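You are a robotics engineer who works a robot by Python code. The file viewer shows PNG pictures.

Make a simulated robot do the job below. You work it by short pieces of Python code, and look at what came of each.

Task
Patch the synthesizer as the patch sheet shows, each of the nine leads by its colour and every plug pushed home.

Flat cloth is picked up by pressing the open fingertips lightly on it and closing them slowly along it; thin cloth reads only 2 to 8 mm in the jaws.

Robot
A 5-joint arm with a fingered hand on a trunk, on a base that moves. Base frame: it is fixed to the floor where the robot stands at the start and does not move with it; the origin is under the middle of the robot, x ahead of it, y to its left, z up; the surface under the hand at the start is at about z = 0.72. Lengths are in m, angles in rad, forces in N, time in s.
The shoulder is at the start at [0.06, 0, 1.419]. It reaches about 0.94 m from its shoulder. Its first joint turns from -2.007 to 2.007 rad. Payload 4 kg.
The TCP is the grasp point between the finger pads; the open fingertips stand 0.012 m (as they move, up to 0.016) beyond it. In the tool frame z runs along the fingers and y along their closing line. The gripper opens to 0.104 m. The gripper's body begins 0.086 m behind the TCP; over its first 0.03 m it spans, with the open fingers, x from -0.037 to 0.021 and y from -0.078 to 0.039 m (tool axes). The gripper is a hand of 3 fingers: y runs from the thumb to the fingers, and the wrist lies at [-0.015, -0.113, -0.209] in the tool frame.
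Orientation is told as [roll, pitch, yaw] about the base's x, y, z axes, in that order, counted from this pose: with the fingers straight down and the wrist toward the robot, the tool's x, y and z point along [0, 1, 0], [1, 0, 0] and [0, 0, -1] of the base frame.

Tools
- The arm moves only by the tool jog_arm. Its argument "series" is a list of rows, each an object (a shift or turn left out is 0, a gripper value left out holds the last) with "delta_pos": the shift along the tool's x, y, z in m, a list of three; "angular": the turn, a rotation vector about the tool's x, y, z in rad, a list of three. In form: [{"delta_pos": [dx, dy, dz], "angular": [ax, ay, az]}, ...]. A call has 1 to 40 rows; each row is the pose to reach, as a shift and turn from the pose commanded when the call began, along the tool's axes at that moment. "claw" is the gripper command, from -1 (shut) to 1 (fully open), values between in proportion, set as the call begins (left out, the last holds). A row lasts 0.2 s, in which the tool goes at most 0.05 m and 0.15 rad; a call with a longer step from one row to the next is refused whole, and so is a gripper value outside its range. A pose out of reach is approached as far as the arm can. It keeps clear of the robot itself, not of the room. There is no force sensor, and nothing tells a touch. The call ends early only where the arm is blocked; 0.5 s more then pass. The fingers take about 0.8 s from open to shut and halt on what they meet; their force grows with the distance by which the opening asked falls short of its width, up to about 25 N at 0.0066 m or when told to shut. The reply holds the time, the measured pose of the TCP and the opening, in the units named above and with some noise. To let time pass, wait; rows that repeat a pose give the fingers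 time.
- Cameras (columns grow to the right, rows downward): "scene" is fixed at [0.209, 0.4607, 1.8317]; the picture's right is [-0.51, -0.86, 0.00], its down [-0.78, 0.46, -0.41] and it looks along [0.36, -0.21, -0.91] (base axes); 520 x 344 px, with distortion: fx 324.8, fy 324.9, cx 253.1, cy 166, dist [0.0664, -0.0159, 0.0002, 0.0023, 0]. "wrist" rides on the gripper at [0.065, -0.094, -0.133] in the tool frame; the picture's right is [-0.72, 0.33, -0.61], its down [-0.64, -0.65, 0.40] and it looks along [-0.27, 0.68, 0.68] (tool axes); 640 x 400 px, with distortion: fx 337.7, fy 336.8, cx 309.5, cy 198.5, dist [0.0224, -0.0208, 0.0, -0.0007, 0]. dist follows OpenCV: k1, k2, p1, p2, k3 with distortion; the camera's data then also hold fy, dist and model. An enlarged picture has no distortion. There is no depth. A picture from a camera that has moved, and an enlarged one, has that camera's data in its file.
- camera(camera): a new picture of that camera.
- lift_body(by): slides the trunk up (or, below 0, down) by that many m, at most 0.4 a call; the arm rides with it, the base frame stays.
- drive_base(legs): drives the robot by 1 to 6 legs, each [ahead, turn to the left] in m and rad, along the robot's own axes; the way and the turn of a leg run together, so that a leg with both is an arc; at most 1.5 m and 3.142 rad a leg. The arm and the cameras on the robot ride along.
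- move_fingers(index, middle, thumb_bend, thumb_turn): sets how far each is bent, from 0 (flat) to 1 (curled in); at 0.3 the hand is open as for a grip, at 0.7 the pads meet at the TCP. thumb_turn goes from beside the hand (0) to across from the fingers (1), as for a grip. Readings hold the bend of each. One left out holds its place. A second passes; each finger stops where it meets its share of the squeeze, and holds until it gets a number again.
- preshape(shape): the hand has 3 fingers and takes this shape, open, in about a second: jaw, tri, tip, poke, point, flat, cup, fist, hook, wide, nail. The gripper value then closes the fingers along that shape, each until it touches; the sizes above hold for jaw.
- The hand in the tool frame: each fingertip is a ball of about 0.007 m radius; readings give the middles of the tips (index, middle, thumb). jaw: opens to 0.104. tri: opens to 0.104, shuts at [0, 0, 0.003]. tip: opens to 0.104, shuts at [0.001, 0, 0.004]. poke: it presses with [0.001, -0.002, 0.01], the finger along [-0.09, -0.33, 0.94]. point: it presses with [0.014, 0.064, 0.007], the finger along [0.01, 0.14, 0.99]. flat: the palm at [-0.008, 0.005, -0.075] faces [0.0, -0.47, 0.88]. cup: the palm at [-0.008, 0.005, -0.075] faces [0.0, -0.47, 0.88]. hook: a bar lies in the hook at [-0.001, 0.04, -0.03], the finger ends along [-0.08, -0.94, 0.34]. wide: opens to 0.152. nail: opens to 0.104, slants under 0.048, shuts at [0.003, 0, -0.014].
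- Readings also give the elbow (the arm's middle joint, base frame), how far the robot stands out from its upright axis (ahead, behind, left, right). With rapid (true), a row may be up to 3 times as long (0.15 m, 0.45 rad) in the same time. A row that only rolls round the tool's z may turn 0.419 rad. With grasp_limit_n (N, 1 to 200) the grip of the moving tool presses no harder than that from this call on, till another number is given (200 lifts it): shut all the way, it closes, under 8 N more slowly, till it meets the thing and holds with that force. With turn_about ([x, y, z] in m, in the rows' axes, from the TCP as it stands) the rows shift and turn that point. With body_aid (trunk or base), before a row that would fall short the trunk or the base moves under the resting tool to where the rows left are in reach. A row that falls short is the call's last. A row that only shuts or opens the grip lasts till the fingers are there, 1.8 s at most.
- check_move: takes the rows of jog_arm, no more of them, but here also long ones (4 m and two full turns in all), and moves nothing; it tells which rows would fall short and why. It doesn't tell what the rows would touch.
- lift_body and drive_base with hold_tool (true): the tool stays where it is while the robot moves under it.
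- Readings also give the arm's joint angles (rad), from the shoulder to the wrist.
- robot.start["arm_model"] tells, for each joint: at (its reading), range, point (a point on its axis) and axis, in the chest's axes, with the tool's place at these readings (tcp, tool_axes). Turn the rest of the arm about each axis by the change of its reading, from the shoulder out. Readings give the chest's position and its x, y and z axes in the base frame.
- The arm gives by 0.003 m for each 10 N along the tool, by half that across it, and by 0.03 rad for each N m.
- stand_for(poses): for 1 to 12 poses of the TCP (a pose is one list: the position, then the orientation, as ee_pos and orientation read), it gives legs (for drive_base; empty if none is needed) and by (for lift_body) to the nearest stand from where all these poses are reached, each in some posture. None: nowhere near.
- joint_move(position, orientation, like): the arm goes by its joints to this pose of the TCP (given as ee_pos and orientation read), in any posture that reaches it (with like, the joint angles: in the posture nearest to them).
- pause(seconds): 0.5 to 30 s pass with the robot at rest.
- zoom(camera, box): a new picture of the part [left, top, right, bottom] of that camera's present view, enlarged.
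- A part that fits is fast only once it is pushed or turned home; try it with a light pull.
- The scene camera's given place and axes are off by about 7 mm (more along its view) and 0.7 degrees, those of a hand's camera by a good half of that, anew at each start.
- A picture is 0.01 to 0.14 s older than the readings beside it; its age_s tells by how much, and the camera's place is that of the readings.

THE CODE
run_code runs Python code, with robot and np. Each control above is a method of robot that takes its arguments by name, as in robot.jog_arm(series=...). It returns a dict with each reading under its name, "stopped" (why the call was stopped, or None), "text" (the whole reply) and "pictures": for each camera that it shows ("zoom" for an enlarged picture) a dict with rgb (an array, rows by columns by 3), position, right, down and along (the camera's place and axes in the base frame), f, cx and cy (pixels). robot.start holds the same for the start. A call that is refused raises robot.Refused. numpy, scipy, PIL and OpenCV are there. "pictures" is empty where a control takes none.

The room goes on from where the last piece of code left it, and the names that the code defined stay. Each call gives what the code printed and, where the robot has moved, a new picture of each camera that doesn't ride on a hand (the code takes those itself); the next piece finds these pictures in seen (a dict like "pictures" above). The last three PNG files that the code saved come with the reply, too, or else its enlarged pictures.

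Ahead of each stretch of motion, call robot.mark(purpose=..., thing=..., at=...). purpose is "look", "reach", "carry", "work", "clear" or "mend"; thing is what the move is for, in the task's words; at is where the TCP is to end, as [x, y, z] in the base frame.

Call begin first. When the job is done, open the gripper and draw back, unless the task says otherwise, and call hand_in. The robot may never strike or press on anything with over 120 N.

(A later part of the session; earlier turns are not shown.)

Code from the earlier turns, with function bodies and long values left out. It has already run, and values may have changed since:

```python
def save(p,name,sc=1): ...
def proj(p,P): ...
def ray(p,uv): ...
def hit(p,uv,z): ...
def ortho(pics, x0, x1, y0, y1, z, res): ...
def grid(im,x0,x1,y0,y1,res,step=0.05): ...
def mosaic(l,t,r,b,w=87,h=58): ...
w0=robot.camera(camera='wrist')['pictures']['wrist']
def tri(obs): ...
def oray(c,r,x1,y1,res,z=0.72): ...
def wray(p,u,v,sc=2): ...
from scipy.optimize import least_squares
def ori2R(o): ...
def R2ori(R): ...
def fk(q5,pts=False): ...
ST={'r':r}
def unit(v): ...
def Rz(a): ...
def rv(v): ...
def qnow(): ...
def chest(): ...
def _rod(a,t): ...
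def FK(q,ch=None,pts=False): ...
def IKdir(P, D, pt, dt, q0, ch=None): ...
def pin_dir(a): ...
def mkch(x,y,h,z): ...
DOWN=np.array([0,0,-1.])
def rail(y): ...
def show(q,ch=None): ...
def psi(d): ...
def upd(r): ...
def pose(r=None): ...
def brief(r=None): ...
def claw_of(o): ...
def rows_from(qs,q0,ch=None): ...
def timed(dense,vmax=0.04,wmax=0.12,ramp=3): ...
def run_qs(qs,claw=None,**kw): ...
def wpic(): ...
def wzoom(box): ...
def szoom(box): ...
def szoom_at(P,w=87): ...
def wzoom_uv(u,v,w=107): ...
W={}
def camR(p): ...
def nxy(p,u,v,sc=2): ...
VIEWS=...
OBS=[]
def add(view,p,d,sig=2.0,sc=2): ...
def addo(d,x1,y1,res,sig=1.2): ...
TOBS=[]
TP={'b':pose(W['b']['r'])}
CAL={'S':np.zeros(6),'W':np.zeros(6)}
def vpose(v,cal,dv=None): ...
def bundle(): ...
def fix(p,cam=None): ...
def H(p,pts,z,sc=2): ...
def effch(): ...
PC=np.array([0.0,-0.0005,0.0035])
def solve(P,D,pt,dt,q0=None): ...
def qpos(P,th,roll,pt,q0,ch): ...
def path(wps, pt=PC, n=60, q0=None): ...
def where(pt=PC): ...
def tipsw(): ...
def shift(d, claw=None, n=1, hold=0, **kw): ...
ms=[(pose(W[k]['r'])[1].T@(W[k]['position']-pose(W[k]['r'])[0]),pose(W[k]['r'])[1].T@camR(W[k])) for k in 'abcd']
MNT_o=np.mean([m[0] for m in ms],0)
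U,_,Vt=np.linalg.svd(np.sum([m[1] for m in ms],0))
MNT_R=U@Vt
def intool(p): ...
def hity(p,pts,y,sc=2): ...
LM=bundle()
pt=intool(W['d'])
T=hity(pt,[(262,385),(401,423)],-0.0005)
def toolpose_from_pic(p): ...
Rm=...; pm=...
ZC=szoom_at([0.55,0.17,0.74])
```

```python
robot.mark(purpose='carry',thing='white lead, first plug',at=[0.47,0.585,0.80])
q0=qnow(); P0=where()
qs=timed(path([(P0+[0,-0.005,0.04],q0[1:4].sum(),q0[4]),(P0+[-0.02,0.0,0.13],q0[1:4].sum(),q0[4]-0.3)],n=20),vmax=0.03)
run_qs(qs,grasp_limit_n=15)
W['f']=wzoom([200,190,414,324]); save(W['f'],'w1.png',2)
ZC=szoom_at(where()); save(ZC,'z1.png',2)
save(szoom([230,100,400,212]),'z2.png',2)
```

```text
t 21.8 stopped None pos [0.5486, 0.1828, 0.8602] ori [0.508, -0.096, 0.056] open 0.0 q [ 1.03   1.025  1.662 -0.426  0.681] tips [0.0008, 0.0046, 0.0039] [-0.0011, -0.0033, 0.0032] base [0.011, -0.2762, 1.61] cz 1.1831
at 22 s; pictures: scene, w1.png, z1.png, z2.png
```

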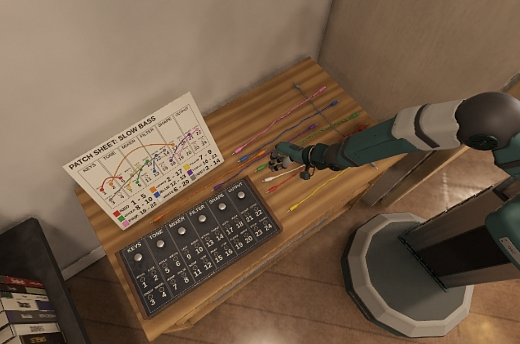

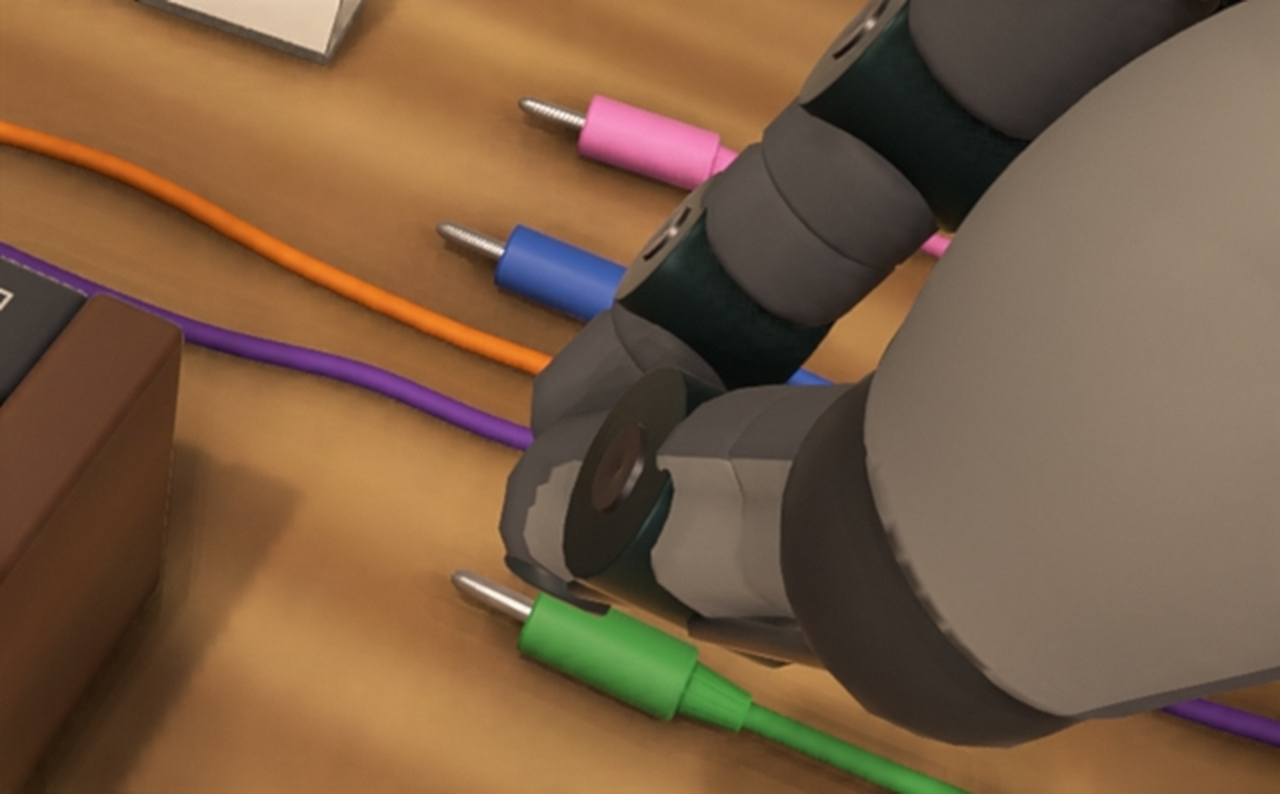

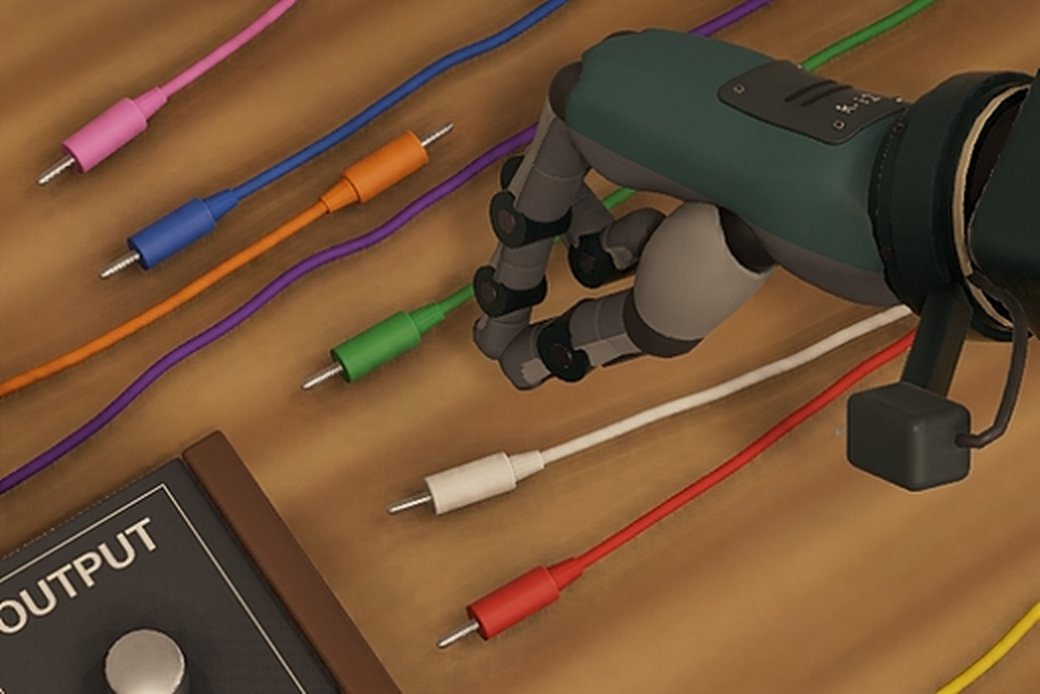

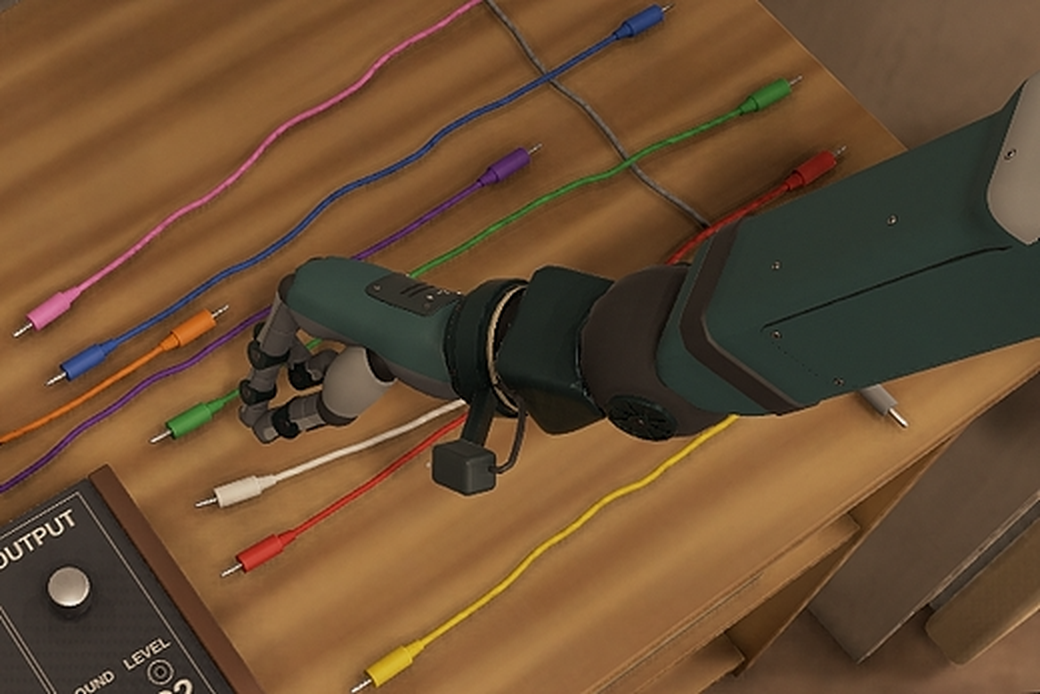

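```python
VIEWS['e']=(W['e']['position'],camR(W['e'])); add('e',W['e'],dict(greenL=(451,45),cheekB=(30,175)))
VIEWS['f']=(W['f']['position'],camR(W['f'])); add('f',W['f'],dict(greenL=(452,576),blueL=(436,228),pinkL=(519,103),cheekB=(158,582),scor=(326,55)))
robot.mark(purpose='mend',thing='white lead, first plug',at=[0.568,0.187,0.73])
upd(robot.preshape(shape='nail')); print(ST['r']['text'])
q0=qnow()
qpre=solve([0.5677,0.1868,0.775],psi(80.5),np.array([0.002,0,-0.008]),pin_dir(50)); print(show(qpre))
run_qs(timed(path([qpre],n=15),vmax=0.03),claw=claw_of(0.024),grasp_limit_n=5)
upd(robot.pause(seconds=0.5)); print(ST['r']['text'])
W['g']=wzoom([200,170,414,304]); save(W['g'],'w1.png',2)
ZG=szoom_at(where()); save(ZG,'z1.png',2)
```

```text
t: 22.7
ee_pos: [0.5485, 0.183, 0.8602]
orientation: [0.511, -0.096, 0.057]
opening: 0.0953
shape: nail
bend: [0.32, 0.93, 0.33, 0.98]
fingertips: [[0.0005, 0.0557, 0.0028], [-0.0086, -0.0027, -0.0487], [0.0003, -0.0539, 0.0027]]
joint angles: [1.03, 1.025, 0.0, 1.662, 0.0, -0.428, 0.682]
elbow: [0.2657, -0.0444, 1.3268]
trunk travel left (down, up): [-0.692, 0.298]
robot x, y, heading: [0.011, -0.2762, 1.61]
stands out: [0.447, 0.286, 0.326, 0.621]
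chest position: [0.0127, -0.2757, 1.1831]
chest axes: [[-0.0454, 0.999, 0.0], [-0.999, -0.0454, 0.0001], [0.0001, 0.0, 1.0]]
q [ 1.042  1.304  1.423 -0.451  1.003] tcp [0.568 0.19  0.769] x [0.168 0.748 0.642] y [ 0.984 -0.166 -0.064] z [ 0.058  0.642 -0.764] elbow [ 0.293 -0.033  1.236] wrist [0.442 0.063 0.927] cam [0.479 0.169 0.919]
t 24.5 stopped None pos [0.5648, 0.1936, 0.7673] ori [0.695, 0.066, -0.161] open 0.028 q [ 1.037  1.302  1.424 -0.447  1.004] tips [0.0018, 0.0192, -0.0146] [0.0022, -0.0229, -0.0155] base [0.011, -0.2762, 1.61] cz 1.1831
t: 25.0
ee_pos: [0.5648, 0.1929, 0.7674]
orientation: [0.695, 0.066, -0.161]
opening: 0.025
shape: nail
bend: [0.72, 0.93, 0.5, 1.0]
fingertips: [[0.0016, 0.0194, -0.0142], [-0.0089, -0.0031, -0.0473], [0.0025, -0.0198, -0.0155]]
joint angles: [1.037, 1.306, 0.0, 1.422, 0.0, -0.447, 1.002]
elbow: [0.2933, -0.0318, 1.2373]
trunk travel left (down, up): [-0.692, 0.298]
robot x, y, heading: [0.011, -0.2762, 1.61]
stands out: [0.453, 0.286, 0.326, 0.633]
chest position: [0.0127, -0.2757, 1.1831]
chest axes: [[-0.0454, 0.999, 0.0], [-0.999, -0.0454, 0.0001], [0.0001, 0.0, 1.0]]
at 25 s; pictures: scene, w1.png, z1.png
```

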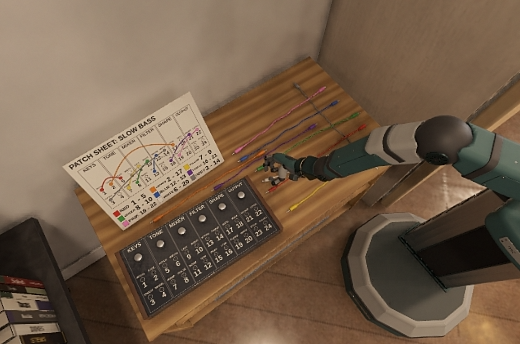

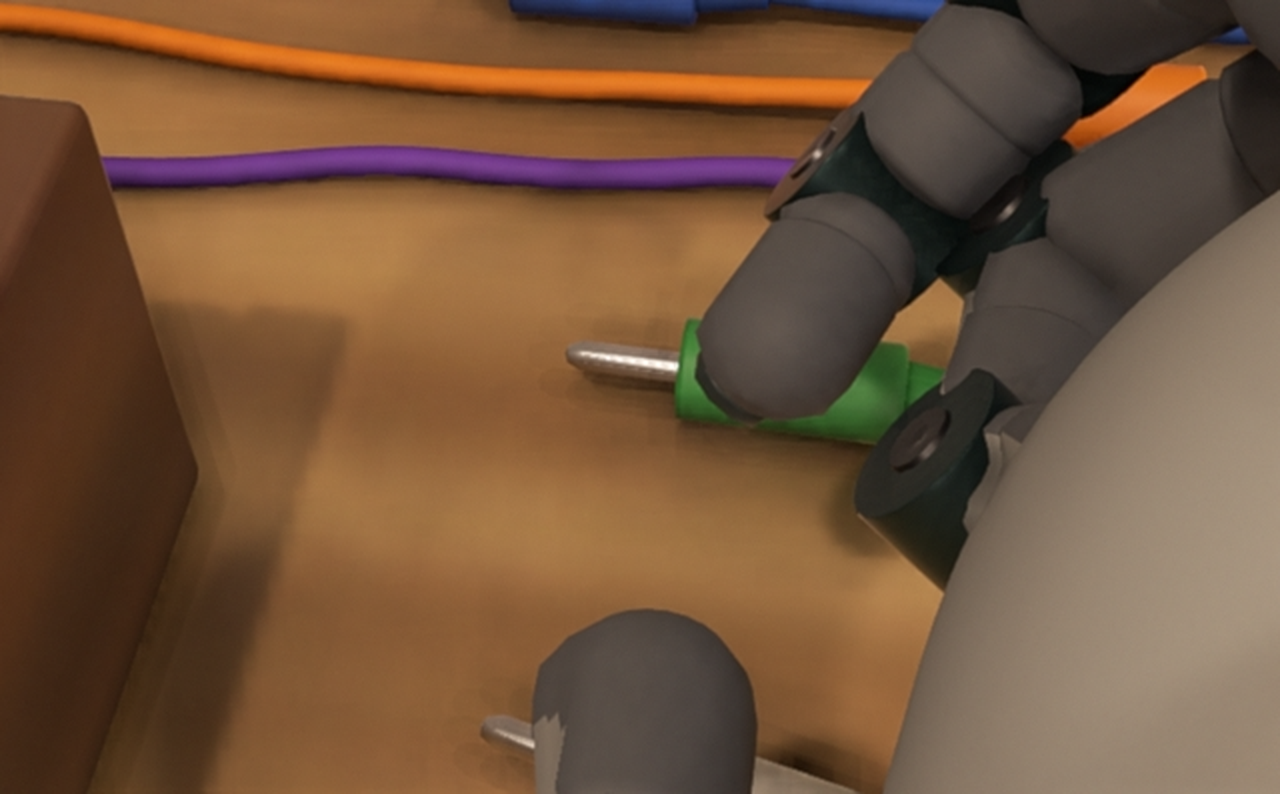

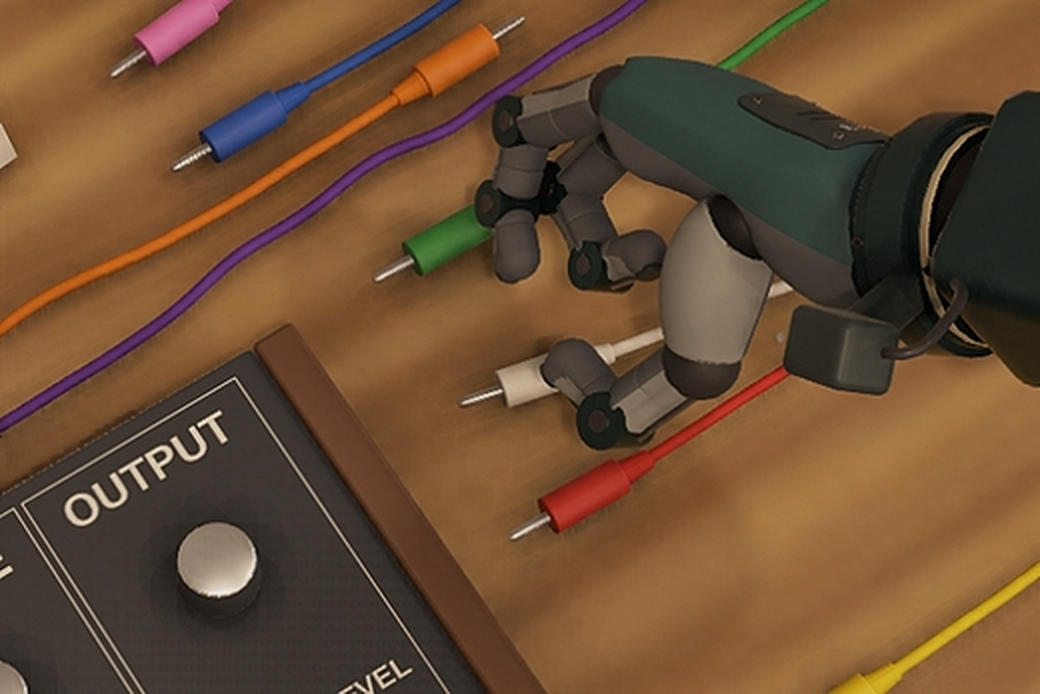

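```python
TOBS.pop()
VIEWS['g']=(W['g']['position'],camR(W['g'])); add('g',W['g'],dict(greenL=(566,354),cheekB=(198,469)))
_b=bundle
def bundle(sp=0.0007,sr=0.0015):
    names=sorted({o[1] for o in OBS}); names=[n for n in names if len({o[0] for o in OBS if o[1]==n})>1]
    vs=[v for v in VIEWS if v!='S']
    P0=[LM[n] if n in LM else tri([(vpose(o[0],CAL)[0],vpose(o[0],CAL)[1]@np.r_[o[2],1]) for o in OBS if o[1]==n])[0] for n in names]
    ob=[o for o in OBS if o[1] in names]; ix={n:i for i,n in enumerate(names)}
    def f(x):
        cal={'S':x[:6],'W':x[6:12]}; dv=x[12:12+6*len(vs)].reshape(-1,6); P=x[12+6*len(vs):].reshape(-1,3)
        vp={v:vpose(v,cal,dv[i]) for i,v in enumerate(vs)}; vp['S']=vpose('S',cal); res=[]
        for v,n,xy,s in ob:
            k=vp[v][1].T@(P[ix[n]]-vp[v][0]); res+=list((k[:2]/k[2]-xy)/s)
        for v,tv,pt,xy,s in TOBS:
            if v=='S': k=vp['S'][1].T@(TP[tv][0]+TP[tv][1]@pt-vp['S'][0]); s=np.hypot(s,0.001/k[2])
            else: k=(MNT_R@rv(x[9:12])).T@(pt-MNT_o-MNT_R@x[6:9]); s=np.hypot(s,0.0007/k[2])
            res+=list((k[:2]/k[2]-xy)/s)
        res+=list(x[:3]/0.006)+list(x[3:6]/0.01)+list(x[6:9]/0.003)+list(x[9:12]/0.006)
        res+=list((dv/np.array([sp]*3+[sr]*3)).ravel())
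        return np.array(res)
    s=least_squares(f,np.r_[CAL['S'],CAL['W'],np.zeros(6*len(vs)),np.ravel(P0)],x_scale=1e-3,loss='soft_l1',f_scale=2)
    CAL['S']=s.x[:6];CAL['W']=s.x[6:12]; cov=np.linalg.inv(s.jac.T@s.jac); sd=np.sqrt(np.diag(cov))
    print('rms',np.sqrt(np.mean(s.fun[:2*len(ob)]**2)),'tips',np.round(s.fun[2*len(ob):2*len(ob)+2*len(TOBS)],1))
    print('S',np.round(CAL['S']*1e3,1),np.round(sd[:6]*1e3,1));print('W',np.round(CAL['W']*1e3,1),np.round(sd[6:12]*1e3,1))
    DV.update(dict(zip(vs,s.x[12:12+6*len(vs)].reshape(-1,6)))); print({v:np.round(d*1e3,1).tolist() for v,d in DV.items()})
    print([(o[0],o[1],round(float(np.hypot(*s.fun[2*i:2*i+2])),1)) for i,o in enumerate(ob) if np.hypot(*s.fun[2*i:2*i+2])>3])
    return dict(zip(names,s.x[12+6*len(vs):].reshape(-1,3)))
DV={}
MNT_o=np.array([0.0646,-0.094,-0.133])
M=np.array([[-0.7185,0.3275,-0.6135],[0,0,0],[-0.268,0.6825,0.680]]); M[1]=np.cross(M[2],M[0]); U,_,Vt=np.linalg.svd(M.T); MNT_R=U@Vt
TP['g']=pose(W['g']['r'])
TOBS.append(('c','c',np.array([0.0001,0.0222,0.0040]),nxy(W['c'],682,287),5/2/1010))
TOBS.append(('g','g',np.array([0.0017,0.0193,-0.0144]),nxy(W['g'],778,342),5/2/1010))
TOBS.append(('g','g',np.array([0.0023,-0.0198,-0.0155]),nxy(W['g'],645,720),8/2/1010))
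TOBS.append(('S','g',np.array([0.0017,0.0193,-0.0144]),nxy(ZG,516,259),3/2/1950))
TOBS.append(('S','g',np.array([0.0023,-0.0198,-0.0155]),nxy(ZG,571,366),3/2/1950))
LM=bundle()
for n,P in LM.items():
    if n[0]!='s': print(n,np.round(P,4))
def tri2(pw,uvw,ps,uvs):
    P,e=tri([wray(fix(pw),*uvw),wray(fix(ps),*uvs)]); return P,e[0]
pm,Rm=pose()
for n,a,b in [('mid DIP +x face',(917,438),(586,265)),('idx DIP +x face',(815,160),(486,203)),('idx tip',(778,342),(516,259)),('th tip',(645,720),(571,366)),('white tip',(481,730),(459,404))]:
    P,e=tri2(W['g'],a,ZG,b); print(n,np.round(P,4),np.round(Rm.T@(P-pm),4),round(e,4))
p=wzoom_uv(327,236,80); save(p,'w1.png',2)
p=wzoom([230,250,400,356]); save(p,'w2.png',2)
```

```text
rms 0.2937329355048082 tips [-0.6  0.5 -0.1  1.   0.3 -0.3 -0.6 -0.4  0.7  0.4 -0.5 -0.2  0.4 -0.5
  0.  -0.2]
S [1.3 1.6 8.  1.  2.1 7.1] [4.  3.9 3.5 3.4 3.6 3.1]
W [-2.1 -0.5  1.6  4.1  2.5  1.4] [0.7 0.6 1.5 2.3 2.8 2.8]
{'0': [0.0, -0.2, 0.5, -0.9, -0.7, 0.4], 'a': [-0.2, -0.8, -0.1, -0.9, 0.1, -0.4], 'b': [-0.2, -0.3, -0.7, -0.2, 1.1, -0.7], 'c': [1.2, -0.1, 0.4, -0.0, -0.9, -0.3], 'd': [-0.2, -0.1, -0.5, -0.2, 0.5, -0.0], 'e': [0.5, 0.1, 0.3, 0.3, -0.5, -0.3], 'f': [-0.6, 0.9, 0.2, 1.2, 0.2, 0.9], 'g': [-0.4, 0.4, -0.1, 0.2, 0.4, 0.4]}
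[]
blueL [0.6823 0.2449 0.7269]
cheekB [0.5978 0.2505 0.7216]
greenL [0.6175 0.2103 0.727 ]
orangeL [0.6364 0.6157 0.7267]
orangeR [0.6707 0.1225 0.7272]
pFL [0.5855 0.4928 0.7815]
pFR [0.5872 0.4208 0.7821]
pOL [0.5895 0.3446 0.7818]
pOR [0.5918 0.2729 0.7815]
pSL [0.5875 0.4188 0.7815]
pSR [0.5893 0.3466 0.7822]
pinkL [0.7214 0.2455 0.7271]
purpleL [0.6315 0.3834 0.7264]
purpleR [ 0.6656 -0.1091  0.7275]
redL [0.5236 0.2193 0.7267]
whiteL [0.5733 0.2166 0.7271]
mid DIP +x face [0.5663 0.1697 0.7912] [-0.002   0.0037 -0.033 ] 0.0001
idx DIP +x face [0.6017 0.1814 0.7825] [ 0.0071  0.0372 -0.017 ] 0.0006
idx tip [0.5833 0.1823 0.7785] [ 0.0022  0.0192 -0.0143] 0.0006
th tip [0.5457 0.1873 0.7798] [ 0.0006 -0.0188 -0.0141] 0.0003
white tip [0.5698 0.2092 0.7256] [-0.0136  0.005   0.0427] 0.0
at 25 s; pictures: w1.png, w2.png
```

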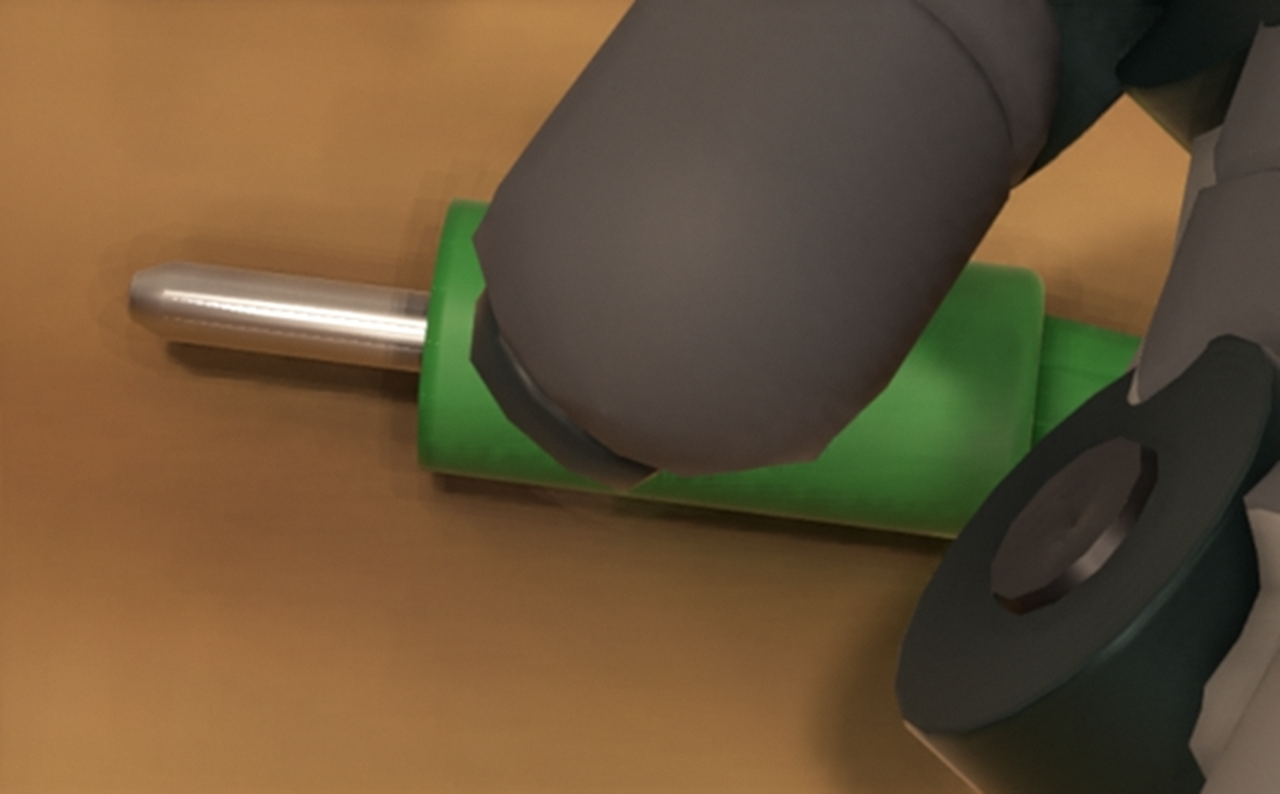

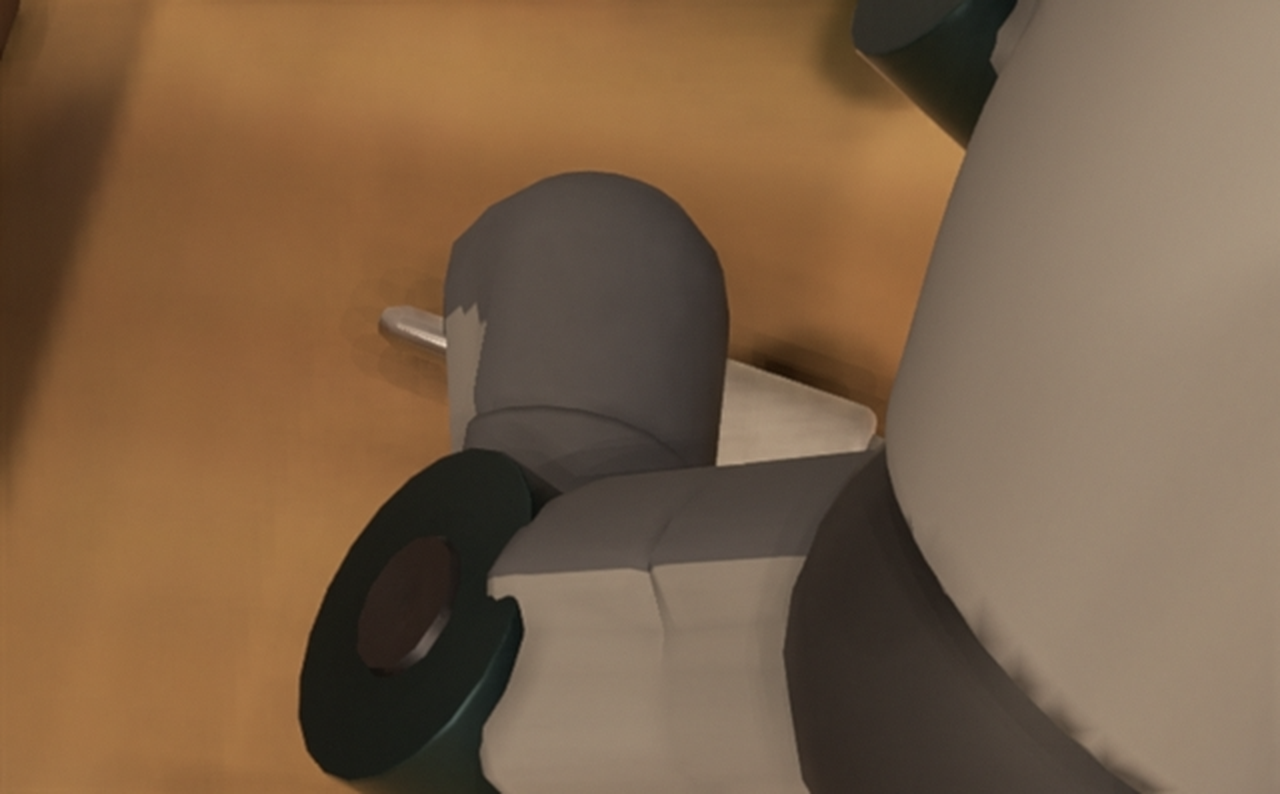

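```python
ZPL=0.727; ZD=0.721; ZP=0.7818
NC=np.array([0.002,0.0,-0.0145])
def down_dir(a): a=np.radians(a); return np.array([-np.cos(a),0,np.sin(a)])
def plug_from(p,tip,tail,z=None):
    P=H(p,[tip,tail],ZPL if z is None else z); d=unit(P[0]-P[1]); print('tip',np.round(P[0],4),'psi',round(np.degrees(np.arctan2(d[1],d[0])),1),'len',round(np.linalg.norm(P[0]-P[1]),4)); return P[0],d
tip,d=plug_from(ZG,(459,404),(612,353))
G=tip-0.030*d; G[2]=0.7285
q=solve(G,DOWN,NC,down_dir(50)); print(show(q,effch())); v=FK(q,effch())[1]@pin_dir(50); print(np.degrees(np.arctan2(v[1],v[0])))
run_qs(timed(path([q],pt=NC,n=12),vmax=0.012))
print(np.round(where(NC),4),np.round(G,4)); print(tipsw())
W['h']=wzoom([200,190,414,324]); save(W['h'],'w1.png',2)
ZC=szoom_at(where()); save(ZC,'z1.png',2)
```

```text
tip [0.5694 0.2095 0.727 ] psi 78.6 len 0.0498
q [ 1.042  1.457  1.316 -0.543  0.949] tcp [0.564 0.188 0.716] x [0.101 0.759 0.643] y [ 0.991 -0.132  0.   ] z [ 0.085  0.637 -0.766] elbow [ 0.296 -0.03   1.184] wrist [0.433 0.058 0.867] cam [0.467 0.165 0.86 ]
82.40385436592196
t 26.9 stopped None pos [0.5648, 0.1872, 0.7226] ori [0.704, 0.007, -0.142] open 0.0234 q [ 1.044  1.438  1.333 -0.541  0.96 ] tips [0.0026, 0.0194, -0.0135] [0.0038, -0.0195, -0.0162] base [0.011, -0.2763, 1.61] cz 1.1817
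[0.5638 0.1794 0.7349] [0.5634 0.1801 0.7285]
[[0.5831 0.1778 0.7344]
 [0.5566 0.1506 0.7529]
 [0.5445 0.1824 0.7375]]
at 27 s; pictures: scene, w1.png, z1.png
```

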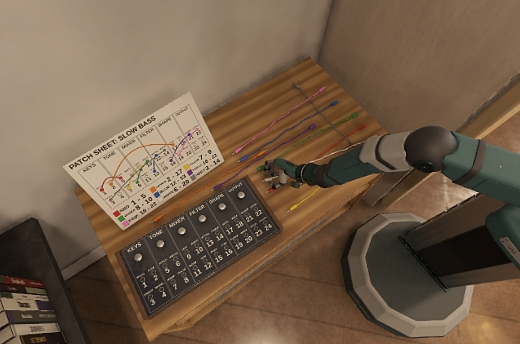

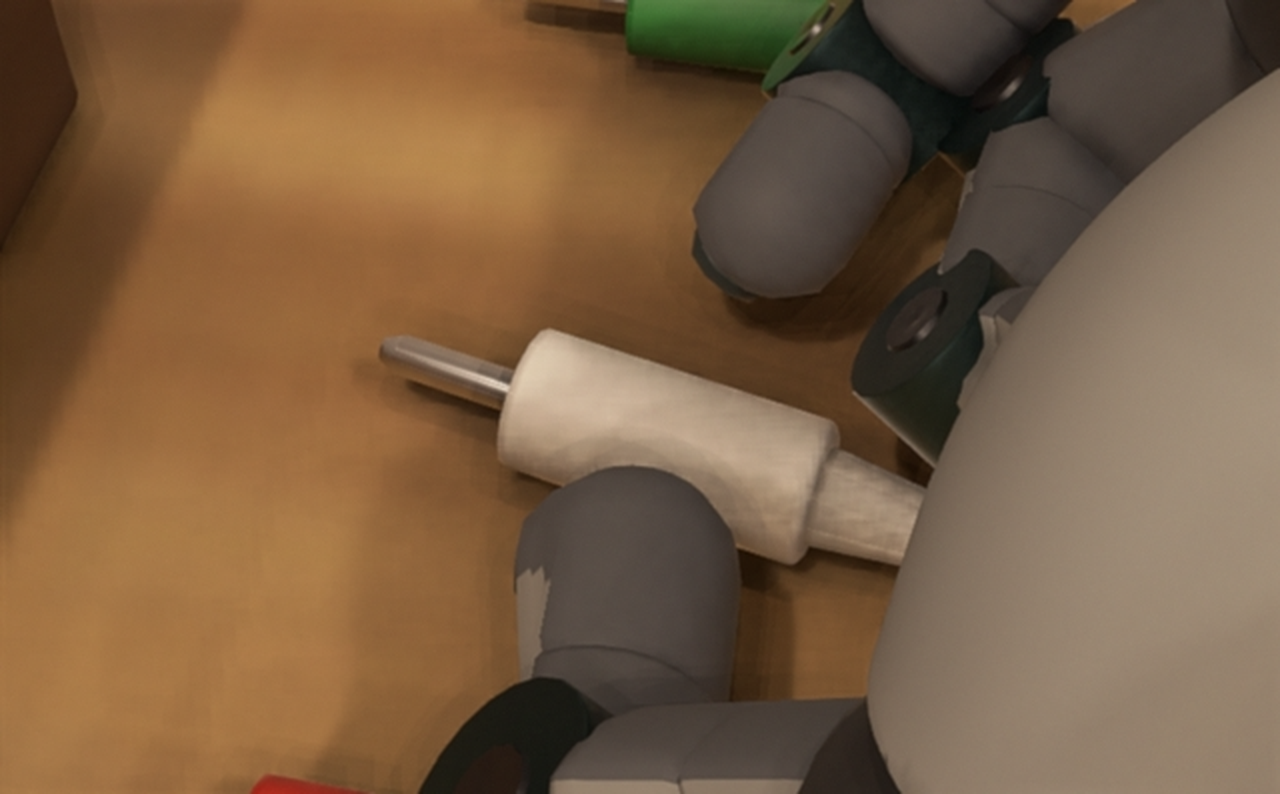

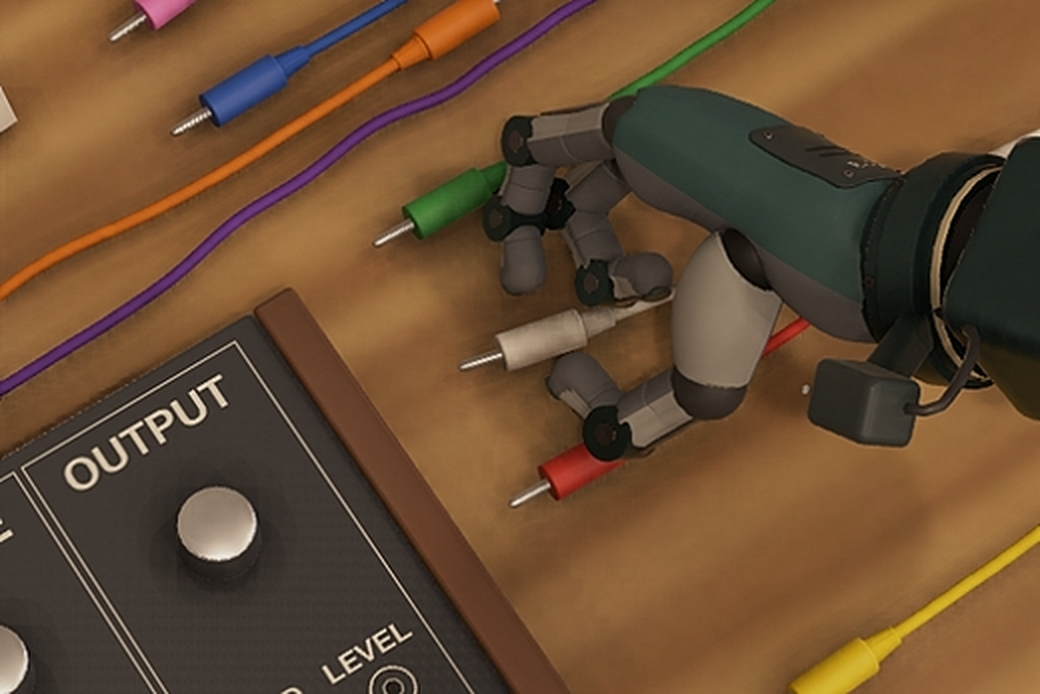

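```python
shift([0,-0.004,0.042],n=3)
upd(robot.preshape(shape='tip'))
ZC=szoom_at([0.56,0.18,0.73]); save(ZC,'z0.png',2)
q=solve([0.5636,0.1805,0.745],DOWN,PC,down_dir(50))
run_qs(timed(path([q],n=8),vmax=0.008),claw=claw_of(0.026),grasp_limit_n=20)
print(np.round(where(),4))
W['i']=wzoom([200,190,414,324]); save(W['i'],'w1.png',2)
ZI=szoom_at([0.56,0.18,0.73]); save(ZI,'z1.png',2)
```

```text
t 28.4 stopped None pos [0.5662, 0.1828, 0.7587] ori [0.703, 0.0, -0.143] open 0.0242 q [ 1.049  1.332  1.442 -0.548  0.955] tips [0.0026, 0.0194, -0.0135] [0.0015, -0.0205, -0.0149] base [0.011, -0.2762, 1.61] cz 1.1812
t 31.6 stopped None pos [0.5635, 0.1788, 0.7469] ori [0.694, 0.004, -0.143] open 0.0346 q [ 1.054  1.354  1.431 -0.552  0.948] tips [0.0006, 0.0219, 0.0042] [0.0013, -0.0243, 0.0034] base [0.011, -0.2762, 1.61] cz 1.1812
[0.5633 0.1811 0.7442]
at 32 s; pictures: scene, z0.png, w1.png, z1.png
```

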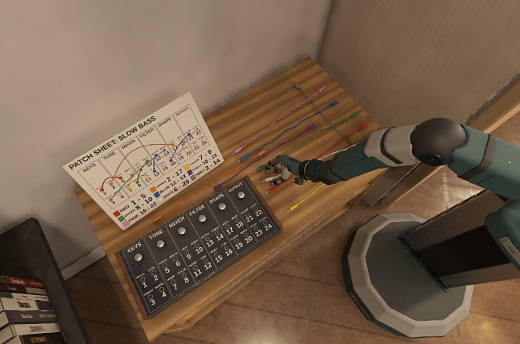

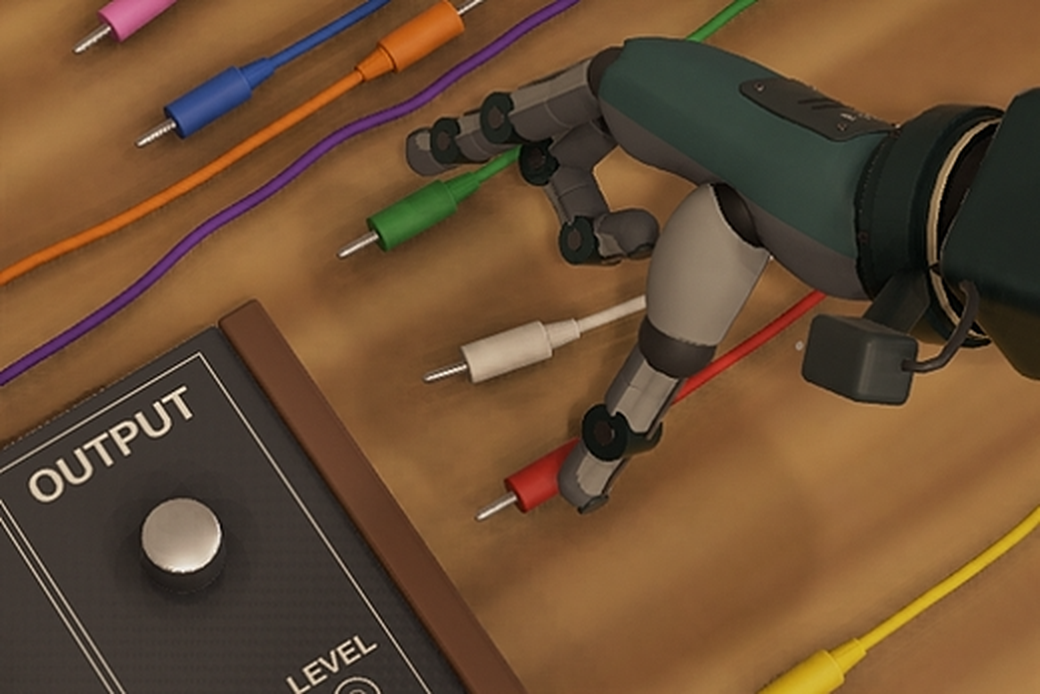

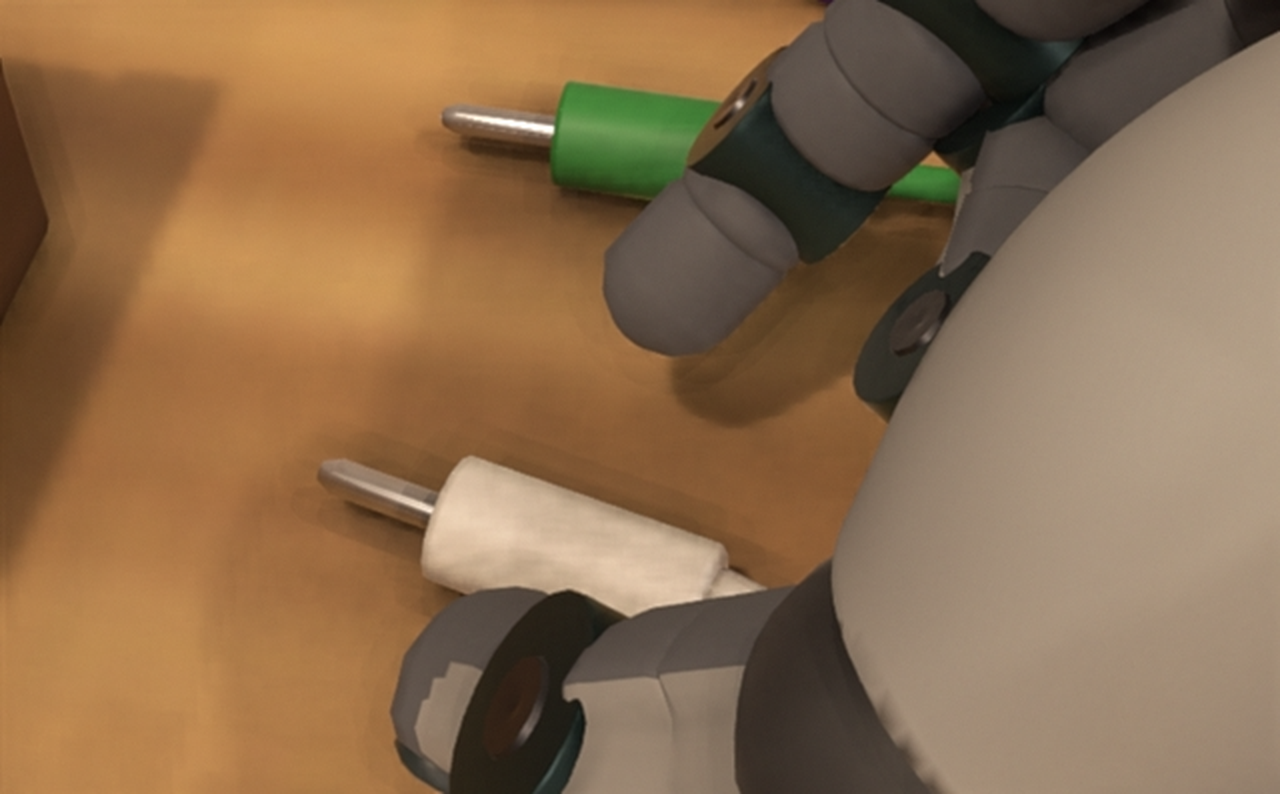

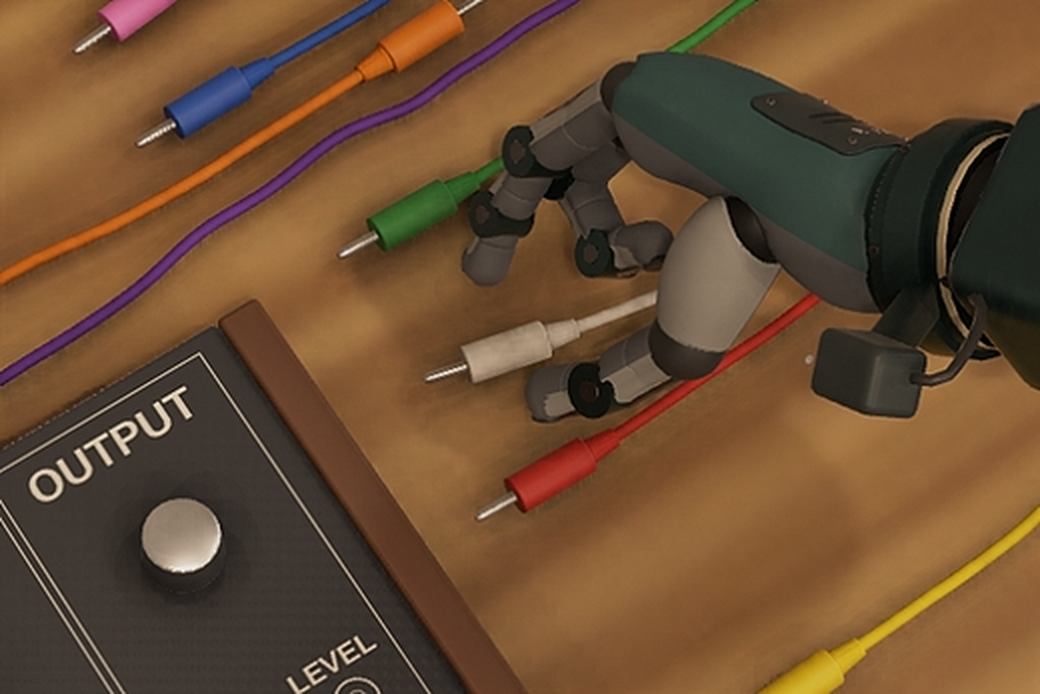

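```python
tip,d=plug_from(ZI,(425,379),(579,326))
G=tip-0.029*d; G[2]=0.7262
q=solve(G,DOWN,PC,down_dir(50))
run_qs(timed(path([q],n=8),vmax=0.008)); print(np.round(where(),4),np.round(G,4))
W['j']=wzoom([200,190,414,324]); save(W['j'],'w0.png',2)
upd(robot.jog_arm(series=[{}],claw=-1,grasp_limit_n=5)); brief(); print(np.round(where(),4))
W['k']=wzoom([200,190,414,324]); save(W['k'],'w1.png',2)
ZI=szoom_at([0.56,0.18,0.73]); save(ZI,'z1.png',2)
```

```text
tip [0.5694 0.209  0.727 ] psi 79.2 len 0.0503
t 33.0 stopped None pos [0.5633, 0.178, 0.7321] ori [0.703, -0.002, -0.145] open 0.0255 q [ 1.054  1.401  1.395 -0.572  0.951] tips [0.0008, 0.0196, 0.004] [0.0008, -0.0207, 0.0032] base [0.011, -0.2762, 1.61] cz 1.1813
[0.5631 0.1803 0.7294] [0.5639 0.1805 0.7262]
t 33.7 stopped None pos [0.563, 0.1777, 0.7317] ori [0.703, 0.0, -0.146] open 0.0084 q [ 1.054  1.401  1.395 -0.571  0.951] tips [0.0015, 0.0092, 0.0033] [0.0019, -0.0138, 0.0026] base [0.011, -0.2762, 1.61] cz 1.1812
[0.5628 0.18   0.729 ]
at 34 s; pictures: scene, w0.png, w1.png, z1.png
```

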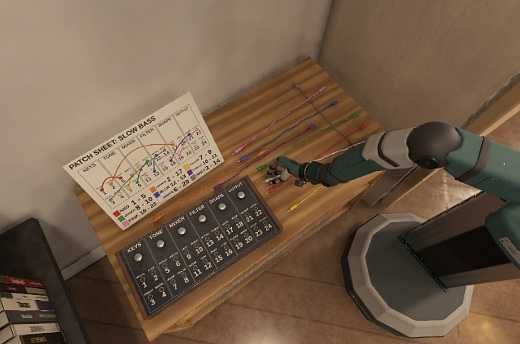

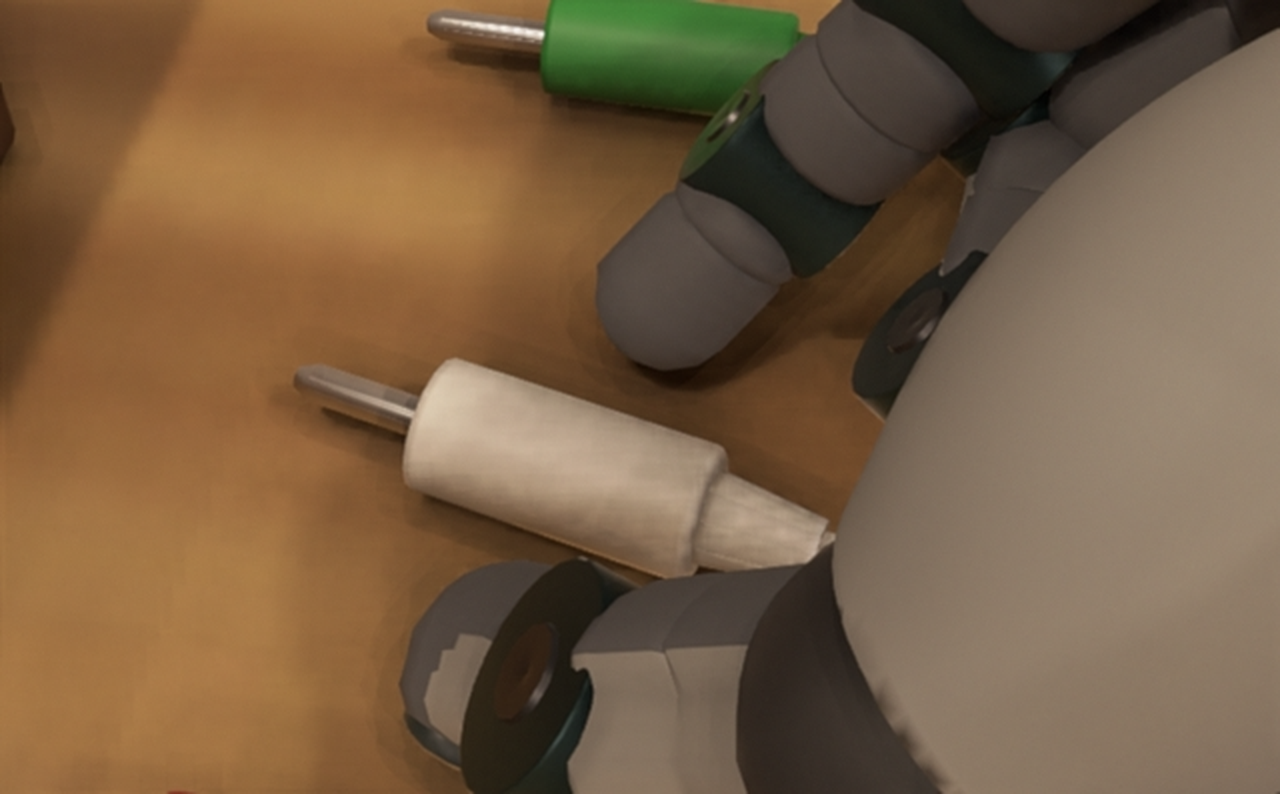

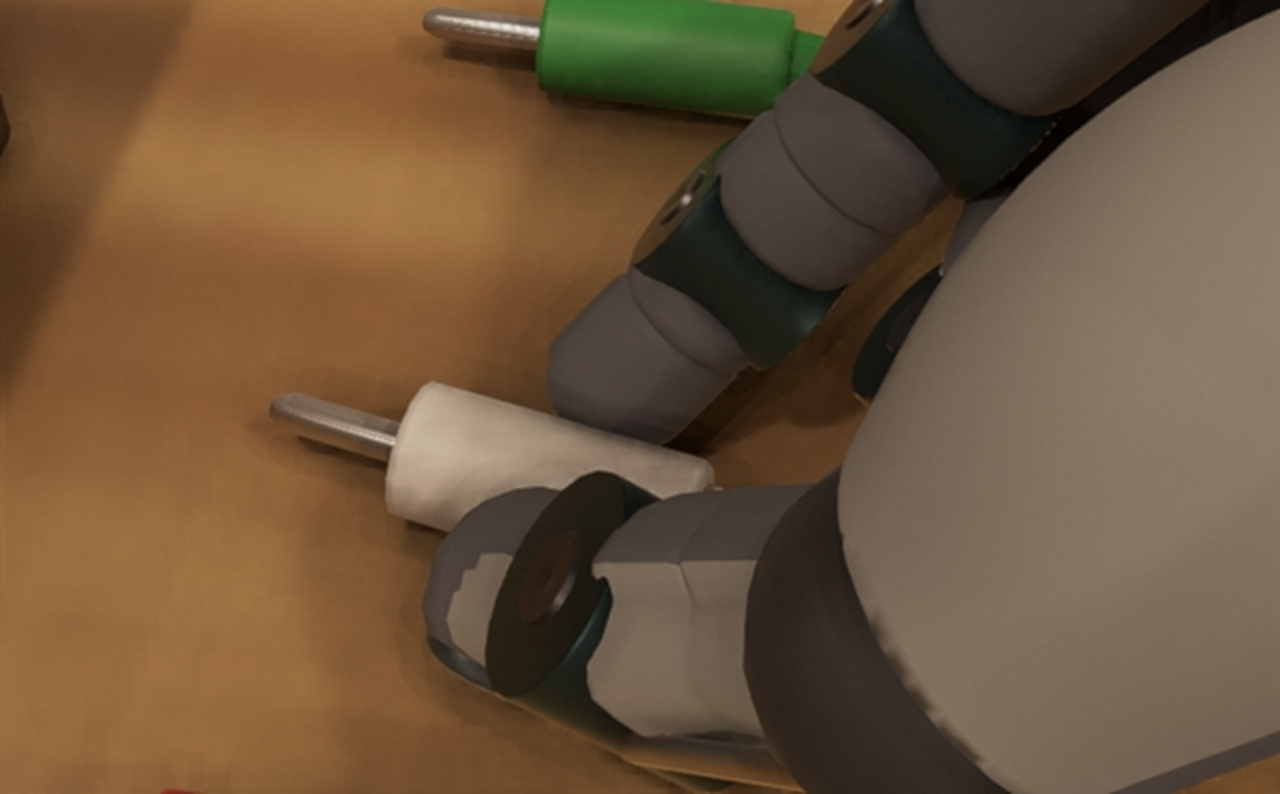

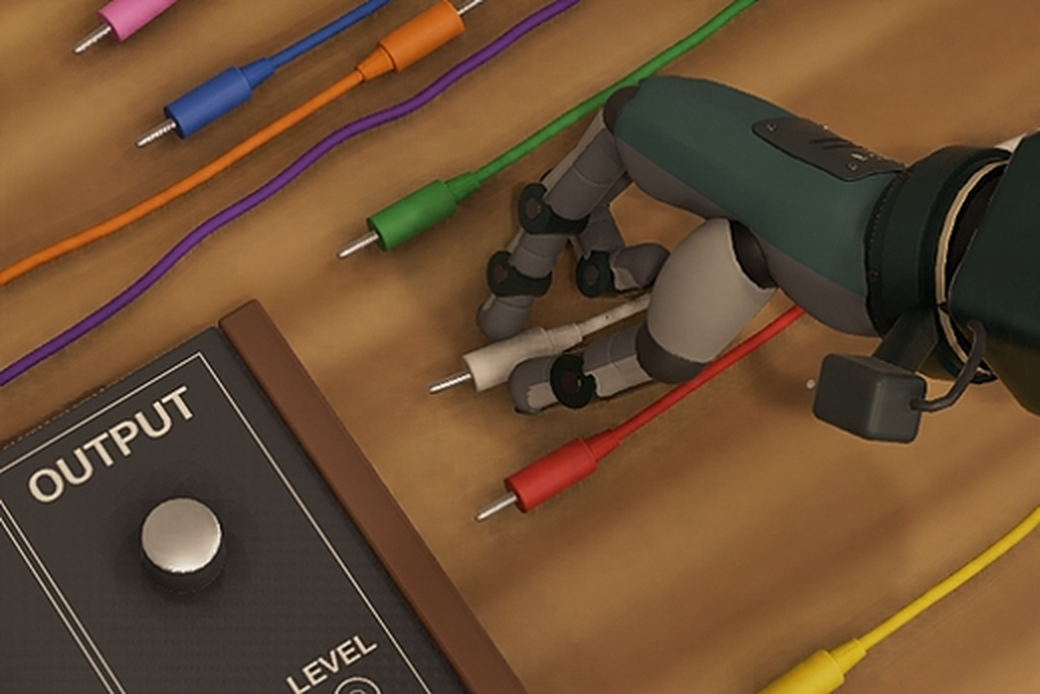

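```python
shift([0,-0.002,0.028],n=4,grasp_limit_n=3)
ims=[wzoom([220,210,380,310])]
for i in range(2):
    upd(robot.pause(seconds=1.0)); brief(); ims.append(wzoom([220,210,380,310]))
for i,p in enumerate(ims): save(p,'w%d.png'%i,2)
```

```text
t 35.0 stopped None pos [0.5638, 0.1747, 0.759] ori [0.7, -0.002, -0.147] open 0.0048 q [ 1.058  1.321  1.471 -0.565  0.949] tips [0.001, 0.0076, 0.004] [0.0013, -0.0139, 0.0021] base [0.011, -0.2762, 1.61] cz 1.1812
t 36.0 stopped None pos [0.564, 0.1751, 0.7591] ori [0.7, -0.002, -0.147] open 0.0048 q [ 1.056  1.321  1.47  -0.565  0.949] tips [0.001, 0.0076, 0.004] [0.0013, -0.0139, 0.0021] base [0.011, -0.2762, 1.61] cz 1.1812
t 37.0 stopped None pos [0.564, 0.1751, 0.7591] ori [0.7, -0.002, -0.147] open 0.0048 q [ 1.056  1.321  1.47  -0.565  0.949] tips [0.001, 0.0076, 0.004] [0.0013, -0.0139, 0.0021] base [0.011, -0.2762, 1.61] cz 1.1812
at 37 s; pictures: scene, w0.png, w1.png, w2.png
```

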